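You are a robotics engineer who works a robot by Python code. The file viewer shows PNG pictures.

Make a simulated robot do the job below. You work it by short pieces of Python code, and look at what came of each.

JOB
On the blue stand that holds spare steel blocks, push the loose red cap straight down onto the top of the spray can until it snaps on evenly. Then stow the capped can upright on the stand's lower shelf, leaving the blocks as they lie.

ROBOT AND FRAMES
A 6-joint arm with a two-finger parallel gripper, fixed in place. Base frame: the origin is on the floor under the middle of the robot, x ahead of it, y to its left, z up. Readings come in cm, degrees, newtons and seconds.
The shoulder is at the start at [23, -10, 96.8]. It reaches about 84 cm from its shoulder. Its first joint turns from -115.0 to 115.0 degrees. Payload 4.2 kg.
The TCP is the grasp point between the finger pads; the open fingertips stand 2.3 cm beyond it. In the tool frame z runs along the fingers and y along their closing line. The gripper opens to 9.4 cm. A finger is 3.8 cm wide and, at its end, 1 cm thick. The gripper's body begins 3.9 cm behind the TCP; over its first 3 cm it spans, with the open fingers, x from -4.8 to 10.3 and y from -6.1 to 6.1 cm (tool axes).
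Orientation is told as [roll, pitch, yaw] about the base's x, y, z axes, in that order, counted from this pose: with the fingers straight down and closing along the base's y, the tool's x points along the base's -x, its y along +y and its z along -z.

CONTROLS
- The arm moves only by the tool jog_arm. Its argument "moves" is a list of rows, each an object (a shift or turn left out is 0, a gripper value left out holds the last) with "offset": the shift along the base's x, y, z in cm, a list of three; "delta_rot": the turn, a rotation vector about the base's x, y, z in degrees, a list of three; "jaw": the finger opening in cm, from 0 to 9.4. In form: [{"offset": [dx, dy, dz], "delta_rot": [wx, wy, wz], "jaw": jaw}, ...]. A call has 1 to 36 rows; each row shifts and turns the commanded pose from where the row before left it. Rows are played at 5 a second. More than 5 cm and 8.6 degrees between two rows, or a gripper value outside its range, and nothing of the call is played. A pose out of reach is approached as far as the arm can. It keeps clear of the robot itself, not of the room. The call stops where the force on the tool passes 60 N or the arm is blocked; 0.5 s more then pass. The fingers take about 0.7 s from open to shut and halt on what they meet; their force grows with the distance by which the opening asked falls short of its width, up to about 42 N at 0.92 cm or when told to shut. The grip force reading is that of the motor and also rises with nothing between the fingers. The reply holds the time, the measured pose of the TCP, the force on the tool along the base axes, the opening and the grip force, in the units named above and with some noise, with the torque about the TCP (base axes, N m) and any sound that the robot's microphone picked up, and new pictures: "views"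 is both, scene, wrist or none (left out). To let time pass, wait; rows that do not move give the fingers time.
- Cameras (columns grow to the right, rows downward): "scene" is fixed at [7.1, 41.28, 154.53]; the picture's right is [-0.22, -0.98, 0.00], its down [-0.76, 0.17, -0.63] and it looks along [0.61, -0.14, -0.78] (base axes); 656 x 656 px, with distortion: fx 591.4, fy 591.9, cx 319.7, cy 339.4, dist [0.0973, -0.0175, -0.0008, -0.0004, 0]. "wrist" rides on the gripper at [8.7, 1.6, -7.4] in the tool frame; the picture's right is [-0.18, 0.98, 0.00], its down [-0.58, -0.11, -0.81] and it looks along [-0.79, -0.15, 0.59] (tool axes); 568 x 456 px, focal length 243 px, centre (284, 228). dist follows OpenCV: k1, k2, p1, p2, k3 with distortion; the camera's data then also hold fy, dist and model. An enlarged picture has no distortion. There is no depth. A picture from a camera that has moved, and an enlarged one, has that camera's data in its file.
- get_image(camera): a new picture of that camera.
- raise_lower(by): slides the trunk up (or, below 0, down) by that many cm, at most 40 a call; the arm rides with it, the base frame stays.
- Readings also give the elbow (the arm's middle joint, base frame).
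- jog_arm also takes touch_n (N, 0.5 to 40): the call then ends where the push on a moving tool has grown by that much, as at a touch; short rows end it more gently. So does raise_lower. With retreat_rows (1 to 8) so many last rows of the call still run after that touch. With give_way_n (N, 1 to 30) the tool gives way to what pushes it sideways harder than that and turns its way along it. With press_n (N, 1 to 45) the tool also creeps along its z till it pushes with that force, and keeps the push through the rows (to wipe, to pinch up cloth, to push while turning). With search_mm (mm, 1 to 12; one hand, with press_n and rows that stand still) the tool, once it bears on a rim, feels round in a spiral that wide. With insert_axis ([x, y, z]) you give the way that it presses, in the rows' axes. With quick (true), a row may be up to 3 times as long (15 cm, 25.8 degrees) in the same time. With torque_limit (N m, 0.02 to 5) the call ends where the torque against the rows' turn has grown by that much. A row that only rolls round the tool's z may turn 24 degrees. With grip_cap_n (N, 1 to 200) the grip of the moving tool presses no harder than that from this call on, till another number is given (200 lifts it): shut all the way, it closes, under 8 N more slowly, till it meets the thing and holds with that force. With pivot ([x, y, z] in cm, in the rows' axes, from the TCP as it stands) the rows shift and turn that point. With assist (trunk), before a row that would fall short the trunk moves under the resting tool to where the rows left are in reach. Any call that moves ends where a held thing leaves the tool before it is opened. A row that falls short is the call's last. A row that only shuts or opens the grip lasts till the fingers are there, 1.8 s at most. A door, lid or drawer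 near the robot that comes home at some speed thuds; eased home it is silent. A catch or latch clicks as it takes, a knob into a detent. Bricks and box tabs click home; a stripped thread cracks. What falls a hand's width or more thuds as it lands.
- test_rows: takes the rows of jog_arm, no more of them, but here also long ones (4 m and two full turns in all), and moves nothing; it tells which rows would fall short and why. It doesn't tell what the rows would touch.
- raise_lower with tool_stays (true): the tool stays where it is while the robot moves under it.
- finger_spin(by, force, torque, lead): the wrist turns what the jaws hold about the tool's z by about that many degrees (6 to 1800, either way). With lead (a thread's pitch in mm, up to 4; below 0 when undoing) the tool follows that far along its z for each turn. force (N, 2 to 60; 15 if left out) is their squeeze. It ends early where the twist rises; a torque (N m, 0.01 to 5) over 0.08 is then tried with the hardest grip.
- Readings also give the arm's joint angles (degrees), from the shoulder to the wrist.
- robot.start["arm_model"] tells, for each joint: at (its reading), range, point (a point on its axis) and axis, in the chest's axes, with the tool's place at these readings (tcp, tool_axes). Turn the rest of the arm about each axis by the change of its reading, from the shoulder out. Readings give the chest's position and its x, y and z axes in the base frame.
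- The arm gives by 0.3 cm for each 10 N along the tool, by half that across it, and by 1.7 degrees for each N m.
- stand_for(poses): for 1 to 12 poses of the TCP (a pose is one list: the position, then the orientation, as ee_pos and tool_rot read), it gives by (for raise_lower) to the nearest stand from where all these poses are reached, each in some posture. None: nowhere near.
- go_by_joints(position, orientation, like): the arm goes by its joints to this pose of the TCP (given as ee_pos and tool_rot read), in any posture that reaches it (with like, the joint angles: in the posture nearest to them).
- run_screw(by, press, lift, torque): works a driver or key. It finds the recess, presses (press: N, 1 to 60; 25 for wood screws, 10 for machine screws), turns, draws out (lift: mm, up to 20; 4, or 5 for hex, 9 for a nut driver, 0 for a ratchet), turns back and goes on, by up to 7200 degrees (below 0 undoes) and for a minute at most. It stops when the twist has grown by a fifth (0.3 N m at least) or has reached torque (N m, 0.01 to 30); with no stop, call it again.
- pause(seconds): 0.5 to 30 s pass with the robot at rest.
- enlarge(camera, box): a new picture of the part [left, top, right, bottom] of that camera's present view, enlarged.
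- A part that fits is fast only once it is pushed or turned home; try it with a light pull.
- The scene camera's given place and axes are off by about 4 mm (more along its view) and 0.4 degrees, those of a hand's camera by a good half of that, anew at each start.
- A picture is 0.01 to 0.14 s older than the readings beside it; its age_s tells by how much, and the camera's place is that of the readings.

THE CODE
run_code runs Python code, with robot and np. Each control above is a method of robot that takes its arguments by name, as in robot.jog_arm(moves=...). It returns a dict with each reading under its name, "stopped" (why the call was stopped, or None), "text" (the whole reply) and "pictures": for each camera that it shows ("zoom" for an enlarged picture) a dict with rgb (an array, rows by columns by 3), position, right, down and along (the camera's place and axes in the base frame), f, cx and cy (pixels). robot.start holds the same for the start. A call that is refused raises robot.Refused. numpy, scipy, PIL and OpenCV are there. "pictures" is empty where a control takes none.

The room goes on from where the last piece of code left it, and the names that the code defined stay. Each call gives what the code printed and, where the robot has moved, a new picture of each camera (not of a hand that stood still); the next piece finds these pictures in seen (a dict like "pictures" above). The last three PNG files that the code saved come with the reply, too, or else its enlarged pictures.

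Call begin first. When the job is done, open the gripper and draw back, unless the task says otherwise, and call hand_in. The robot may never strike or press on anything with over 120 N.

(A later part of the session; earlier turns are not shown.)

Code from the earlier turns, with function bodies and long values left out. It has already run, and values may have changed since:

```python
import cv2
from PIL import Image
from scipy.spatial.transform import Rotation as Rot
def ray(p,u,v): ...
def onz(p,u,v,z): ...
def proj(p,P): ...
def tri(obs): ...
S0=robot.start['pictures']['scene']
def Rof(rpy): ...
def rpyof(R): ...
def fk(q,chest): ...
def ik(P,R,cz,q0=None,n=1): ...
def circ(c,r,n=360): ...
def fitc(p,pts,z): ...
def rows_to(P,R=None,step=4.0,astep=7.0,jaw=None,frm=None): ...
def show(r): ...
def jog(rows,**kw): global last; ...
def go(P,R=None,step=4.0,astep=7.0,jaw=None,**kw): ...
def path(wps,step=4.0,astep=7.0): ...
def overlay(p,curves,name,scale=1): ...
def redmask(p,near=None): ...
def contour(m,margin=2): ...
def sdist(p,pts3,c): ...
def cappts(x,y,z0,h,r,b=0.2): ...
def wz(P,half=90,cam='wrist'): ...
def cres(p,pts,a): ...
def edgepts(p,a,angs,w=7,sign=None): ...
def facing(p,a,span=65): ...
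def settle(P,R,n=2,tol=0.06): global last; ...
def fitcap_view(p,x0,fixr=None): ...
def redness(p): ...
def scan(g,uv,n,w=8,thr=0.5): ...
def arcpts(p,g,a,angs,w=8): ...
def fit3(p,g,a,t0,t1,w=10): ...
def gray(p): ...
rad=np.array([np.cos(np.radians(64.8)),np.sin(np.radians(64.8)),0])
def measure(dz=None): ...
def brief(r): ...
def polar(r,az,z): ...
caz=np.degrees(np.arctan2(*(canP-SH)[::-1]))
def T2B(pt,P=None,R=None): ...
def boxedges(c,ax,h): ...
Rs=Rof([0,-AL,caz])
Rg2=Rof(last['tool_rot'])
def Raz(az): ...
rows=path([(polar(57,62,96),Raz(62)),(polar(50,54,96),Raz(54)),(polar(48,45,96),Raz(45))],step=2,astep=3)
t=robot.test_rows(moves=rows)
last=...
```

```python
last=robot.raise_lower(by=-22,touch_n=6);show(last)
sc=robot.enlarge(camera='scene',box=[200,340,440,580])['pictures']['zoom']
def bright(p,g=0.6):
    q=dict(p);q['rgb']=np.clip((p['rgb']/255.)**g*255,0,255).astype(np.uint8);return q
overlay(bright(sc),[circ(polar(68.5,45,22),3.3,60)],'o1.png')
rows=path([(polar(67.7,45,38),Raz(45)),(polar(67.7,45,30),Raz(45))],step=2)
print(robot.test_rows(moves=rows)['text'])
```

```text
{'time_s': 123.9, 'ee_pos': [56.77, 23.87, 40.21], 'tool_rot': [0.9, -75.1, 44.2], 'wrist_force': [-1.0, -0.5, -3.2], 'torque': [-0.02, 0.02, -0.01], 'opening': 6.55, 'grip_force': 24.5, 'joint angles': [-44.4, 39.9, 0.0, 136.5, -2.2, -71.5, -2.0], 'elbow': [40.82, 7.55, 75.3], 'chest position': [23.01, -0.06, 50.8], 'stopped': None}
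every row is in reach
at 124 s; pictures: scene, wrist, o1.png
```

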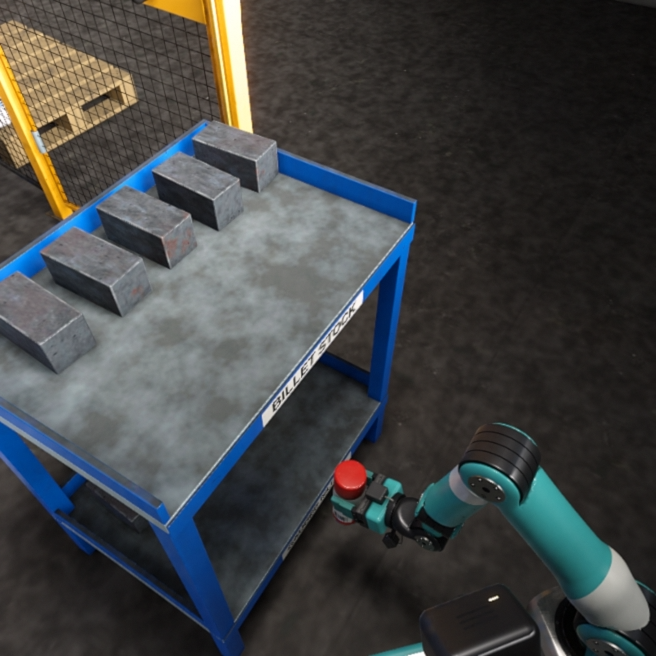

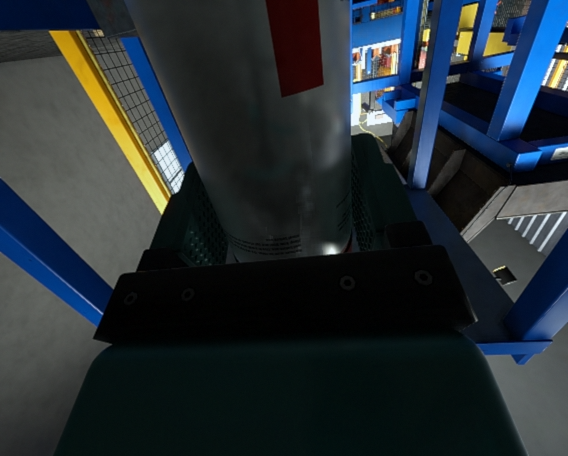

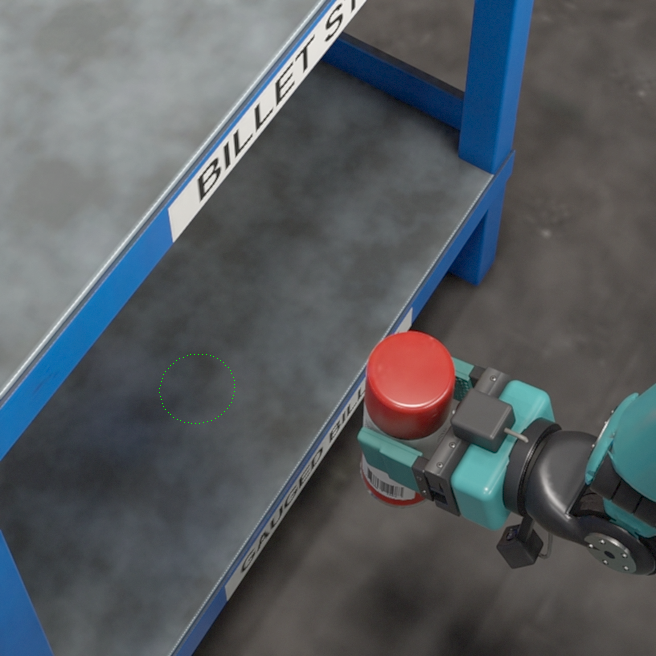

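```python
Rput=Rot.from_euler('z',45-caz,degrees=True).as_matrix()@Rg2
r=go(polar(67.2,45,39),Rput,step=1.5,touch_n=5)
last=robot.pause(seconds=0.5);brief(last)
print('tilt',np.degrees(np.arccos((Rof(last['tool_rot'])@Rg2.T)[2,2])))
sc=robot.enlarge(camera='scene',box=[220,370,400,550])['pictures']['zoom']
Image.fromarray(bright(sc)['rgb']).save('o1.png')
```

```text
{'time_s': 132.1, 'ee_pos': [70.67, 37.64, 38.82], 'tool_rot': [-0.2, -74.5, 45.4], 'wrist_force': [-0.4, -0.8, -3.0], 'torque': [-0.03, 0.03, 0.01], 'opening': 6.55, 'grip_force': 24.1, 'joint angles': [-44.8, 54.9, 0.0, 93.2, -0.5, -42.8, -0.5], 'elbow': [44.94, 11.36, 67.79], 'chest position': [23.01, -0.06, 50.81], 'stopped': None}
    ["joints allow a turn about the tool's z of: [170.0, -170.0]"]
[70.65, 37.62, 38.84] [-0.1, -74.7, 45.4] [-0.1, -0.6, -3.5] [0.0, 0.02, 0.0] 6.55 ['mean force: [0.33, -0.05, -3.26]']
tilt 0.11299285427227779
at 133 s; pictures: scene, wrist, o1.png
```

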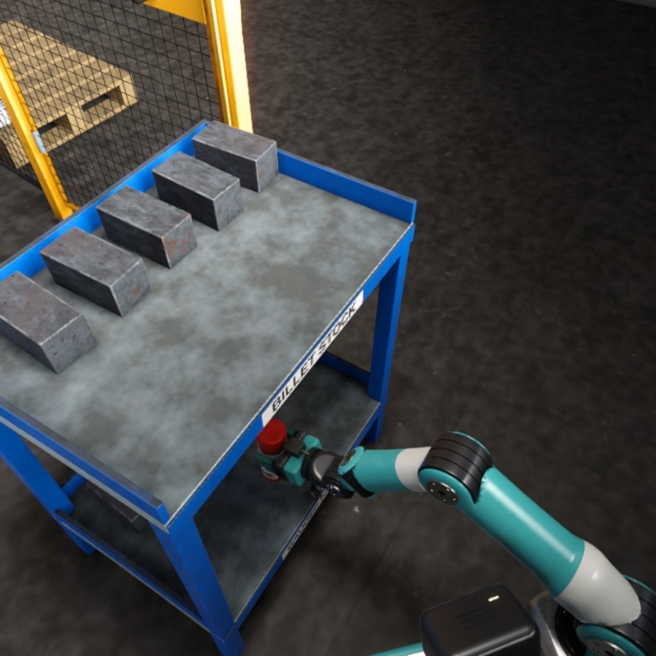

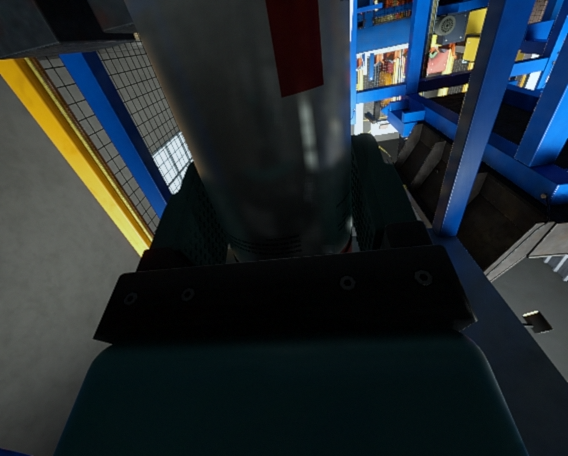

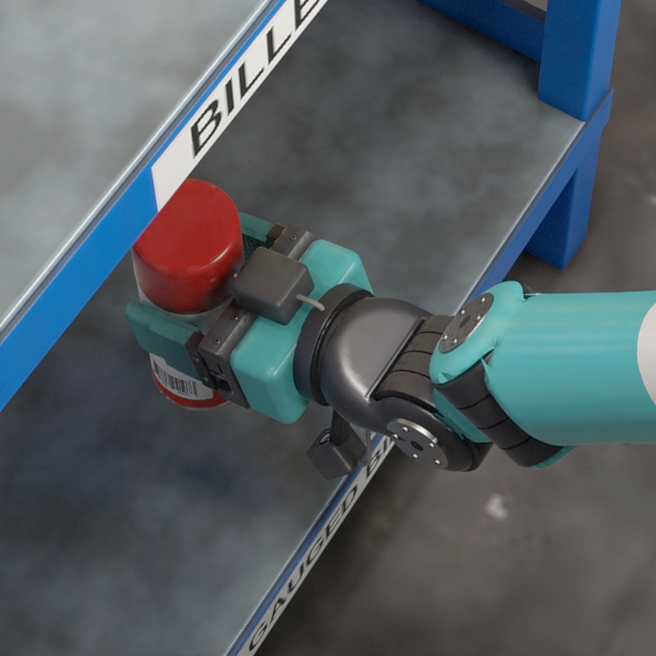

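```python
last=robot.jog_arm(moves=[{'offset':[0,0,-0.4]}]*10,touch_n=3);brief(last)
if last['stopped'] is None:
    last=robot.jog_arm(moves=[{'offset':[0,0,-0.13]}]*34,touch_n=3.5);brief(last)
last=robot.pause(seconds=1);brief(last)
sc=robot.enlarge(camera='scene',box=[225,400,365,540])['pictures']['zoom']
Image.fromarray(bright(sc)['rgb']).save('o1.png')
```

```text
[70.64, 37.47, 34.92] [-0.1, -74.7, 45.4] [-0.1, 0.2, -3.5] [-0.01, 0.01, -0.02] 6.55 []
[70.71, 37.43, 32.89] [0.0, -74.7, 45.4] [0.1, 0.6, -3.4] [-0.01, 0.04, 0.0] 6.55 ["stopped in row 19: the force on the tool changed by as much as was asked; the commanded pose now lies on the row's line, as far along as the tool got"]
[70.71, 37.44, 32.91] [-0.1, -74.7, 45.4] [0.1, -0.3, -3.3] [-0.01, 0.04, -0.04] 6.55 ['mean force: [0.07, 0.1, -3.1]']
at 140 s; pictures: scene, wrist, o1.png
```

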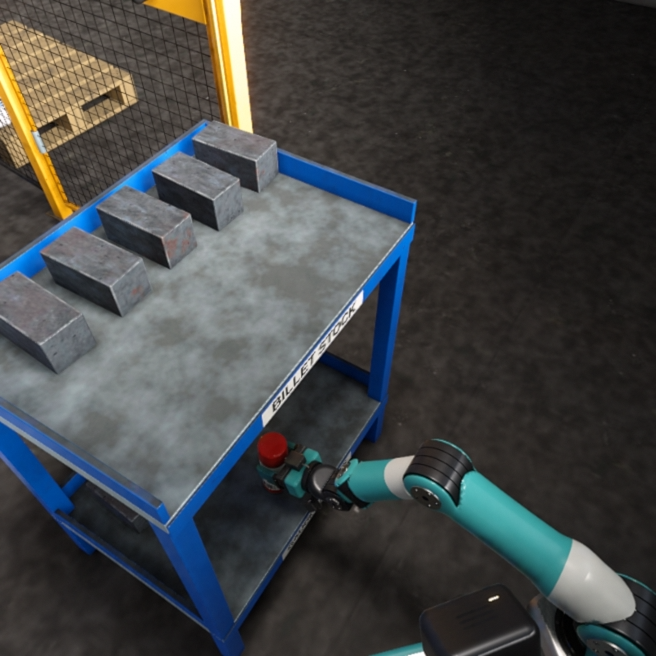

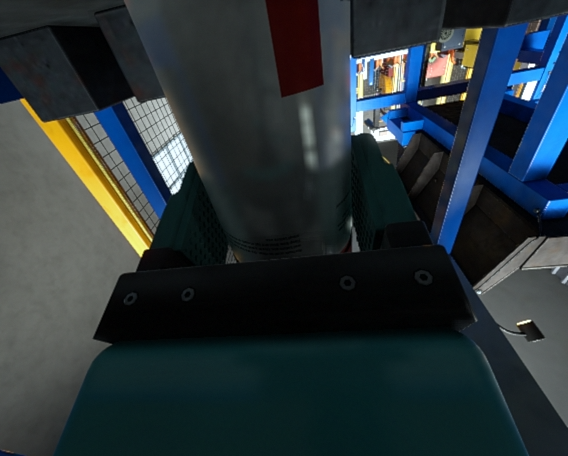

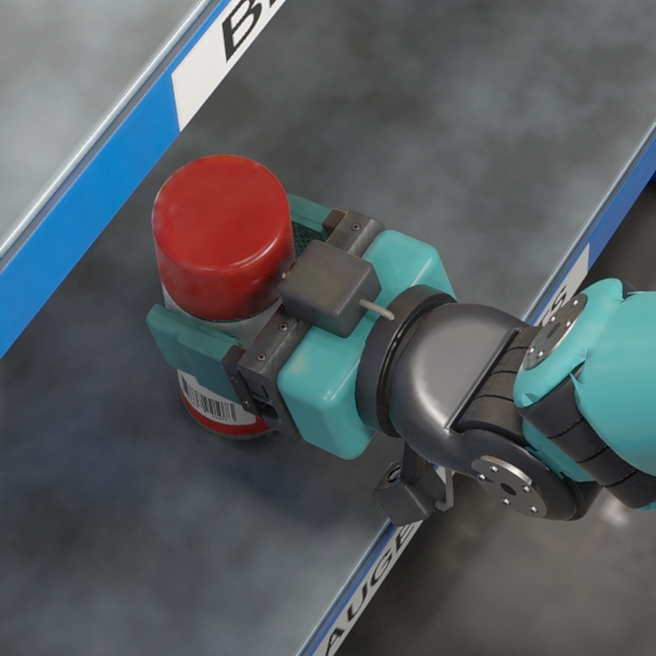

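```python
import re
def meanf(r): return np.array(eval(re.search(r'mean force: (\[.*?\])',r['text']).group(1)))
for i in range(8):
    last=robot.jog_arm(moves=[{'offset':[0,0,-0.08]},{},{},{},{}]);brief(last)
    if meanf(last)[2]>-0.2: break
```

```text
[70.71, 37.44, 32.88] [-0.1, -74.8, 45.4] [0.3, -0.3, -1.0] [0.03, -0.04, 0.01] 6.55 ['mean force: [-0.11, -0.3, -1.5]']
[70.71, 37.44, 32.88] [-0.1, -74.8, 45.4] [0.0, -0.3, 2.5] [-0.04, 0.06, 0.02] 6.55 ['mean force: [-0.39, -0.28, 2.63]']
at 142 s; pictures: scene, wrist
```

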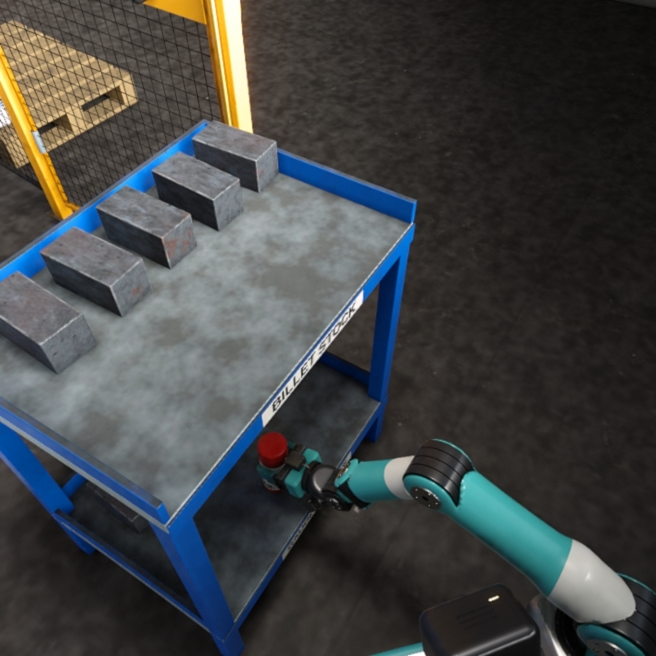

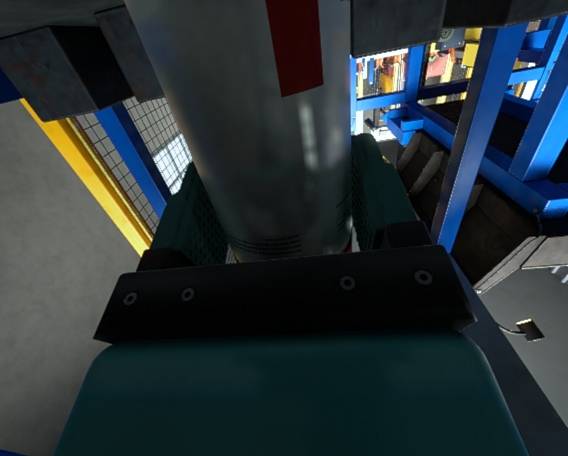

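```python
last=robot.jog_arm(moves=[{'jaw':7.2},{},{},{'jaw':8.3},{'jaw':9.4},{},{}]);brief(last)
r45=np.array([1,1,0])/np.sqrt(2)
last=robot.jog_arm(moves=[{'offset':(-0.8*r45+[0,0,0.15]).tolist()}]*5+[{'offset':(-1.5*r45+[0,0,0.4]).tolist()}]*8,touch_n=4);brief(last)
last=robot.pause(seconds=1.5);brief(last)
F1=robot.enlarge(camera='wrist',box=[164,0,404,193])['pictures']['zoom']
F1s=robot.enlarge(camera='scene',box=[220,405,330,515])['pictures']['zoom']
Image.fromarray(bright(F1)['rgb']).save('o1.png')
cp=polar(68.1,45,21.85)[:2]
overlay(bright(F1s),[circ([*cp,21.85],3.3,40),circ([*cp,21.85+17.6],3.25,40)],'o2.png')
```

```text
[70.72, 37.43, 32.86] [0.0, -74.7, 45.4] [-0.3, -0.9, 0.0] [0.01, -0.01, -0.02] 9.4 ['mean force: [-0.16, 0.07, -0.3]']
[59.17, 26.17, 36.6] [0.0, -74.7, 45.4] [1.0, -0.1, 0.0] [-0.02, 0.04, 0.01] 9.4 []
[59.19, 26.19, 36.59] [0.0, -74.7, 45.4] [-0.2, -0.9, -0.3] [0.01, 0.02, -0.04] 9.4 ['mean force: [0.24, -0.2, 0.06]']
at 153 s; pictures: scene, wrist, o1.png, o2.png
```

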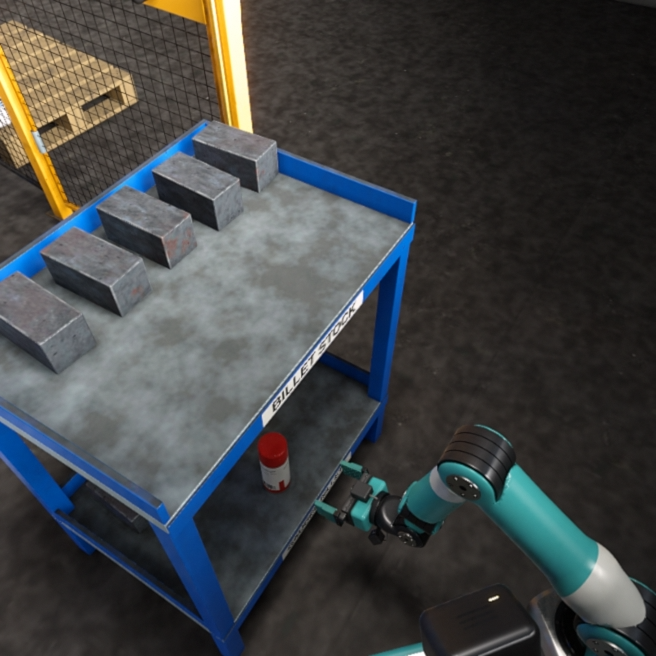

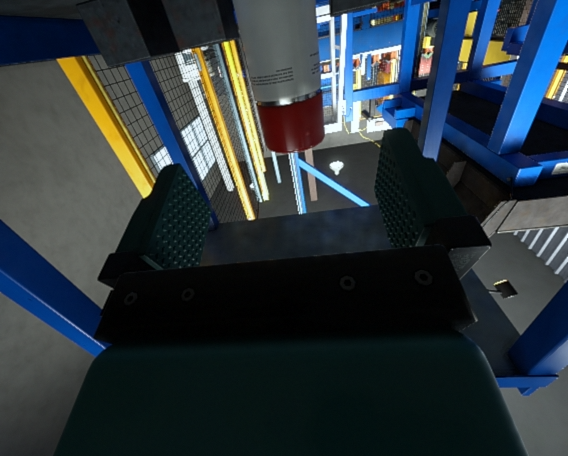

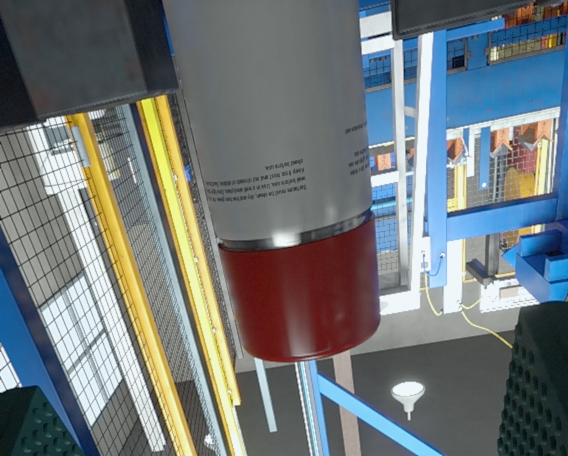

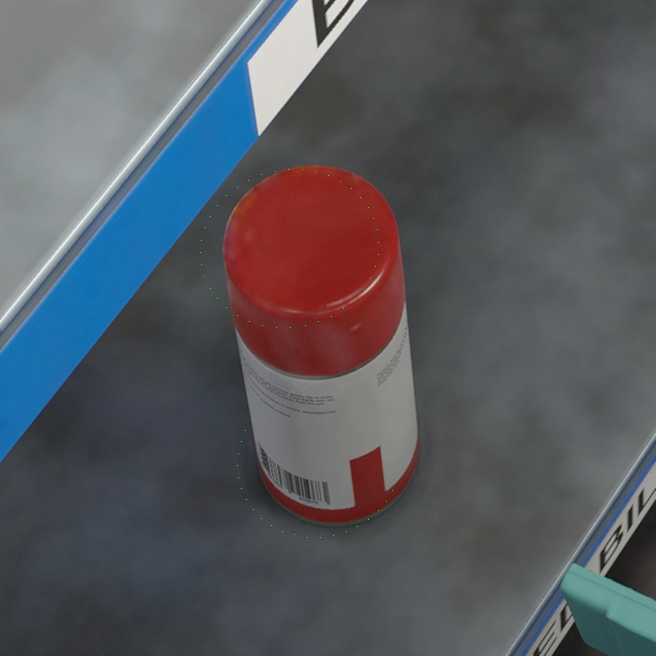

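```python
r=go(polar(48,45,44),None,step=1.5,touch_n=5)
last=robot.pause(seconds=2);brief(last)
Sf=robot.get_image(camera='scene')['pictures']['scene']
d=np.abs(cv2.GaussianBlur(Sf['rgb'].astype(np.float32),(0,0),1)-cv2.GaussianBlur(S0['rgb'].astype(np.float32),(0,0),1)).max(2)
Image.fromarray(np.clip(d*4,0,255).astype(np.uint8)).save('diff.png')
```

```text
{'time_s': 157.0, 'ee_pos': [57.15, 23.99, 43.96], 'tool_rot': [0.0, -74.7, 45.4], 'wrist_force': [-0.1, 1.0, 0.0], 'torque': [-0.02, -0.03, -0.01], 'opening': 9.4, 'grip_force': 0.2, 'joint angles': [-44.1, 32.3, 0.0, 137.0, -2.3, -64.0, -2.4], 'elbow': [38.71, 5.26, 78.22], 'chest position': [23.0, -0.06, 50.82], 'stopped': None}
    ["joints allow a turn about the tool's z of: [170.0, -170.0]"]
[57.16, 23.99, 43.96] [0.0, -74.7, 45.4] [-0.8, -0.3, 1.5] [-0.01, 0.02, -0.01] 9.4 ['mean force: [-0.28, 0.0, 0.1]']
at 159 s; pictures: scene, wrist, diff.png
```

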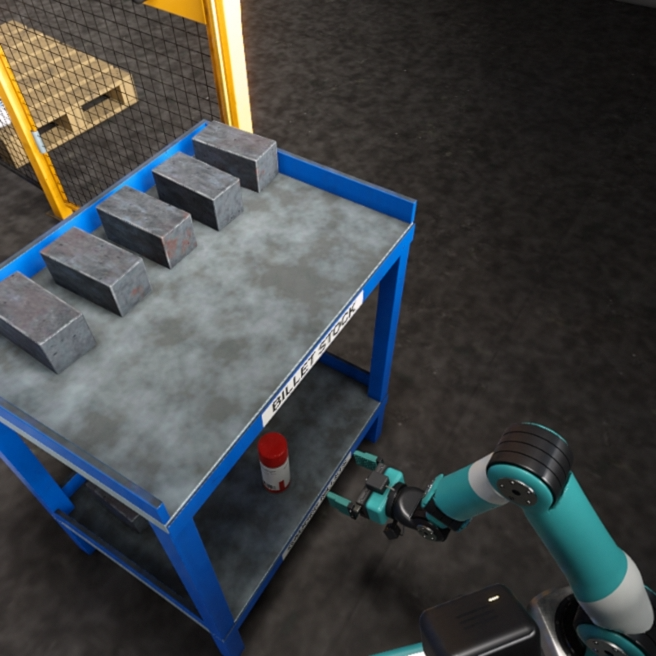

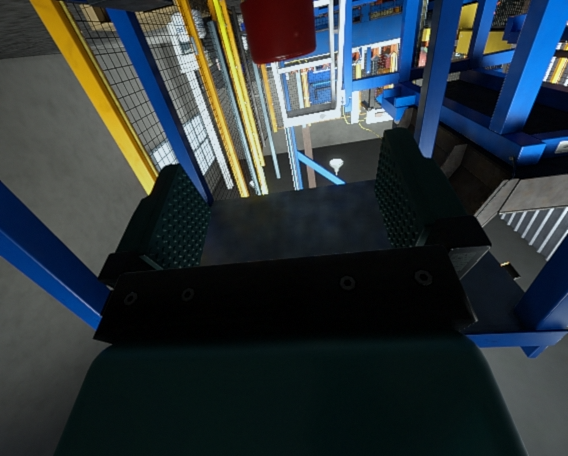

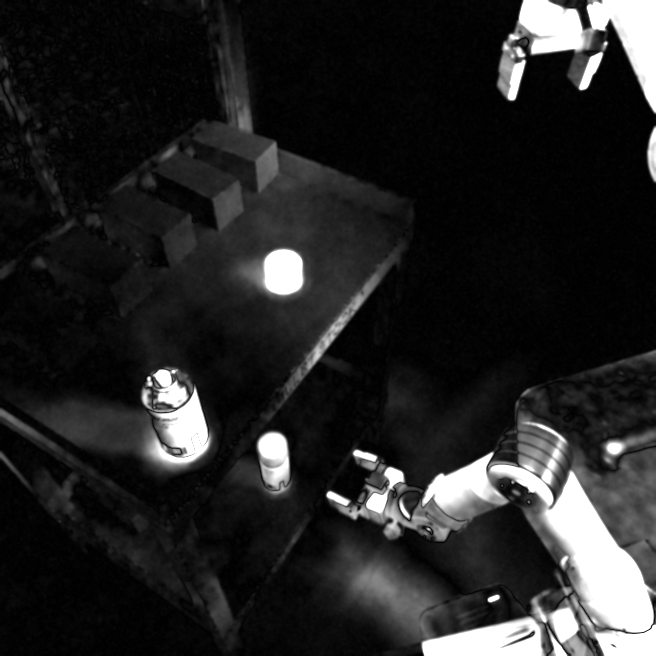

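Request:
hand_in()

```text
Handed in.
```

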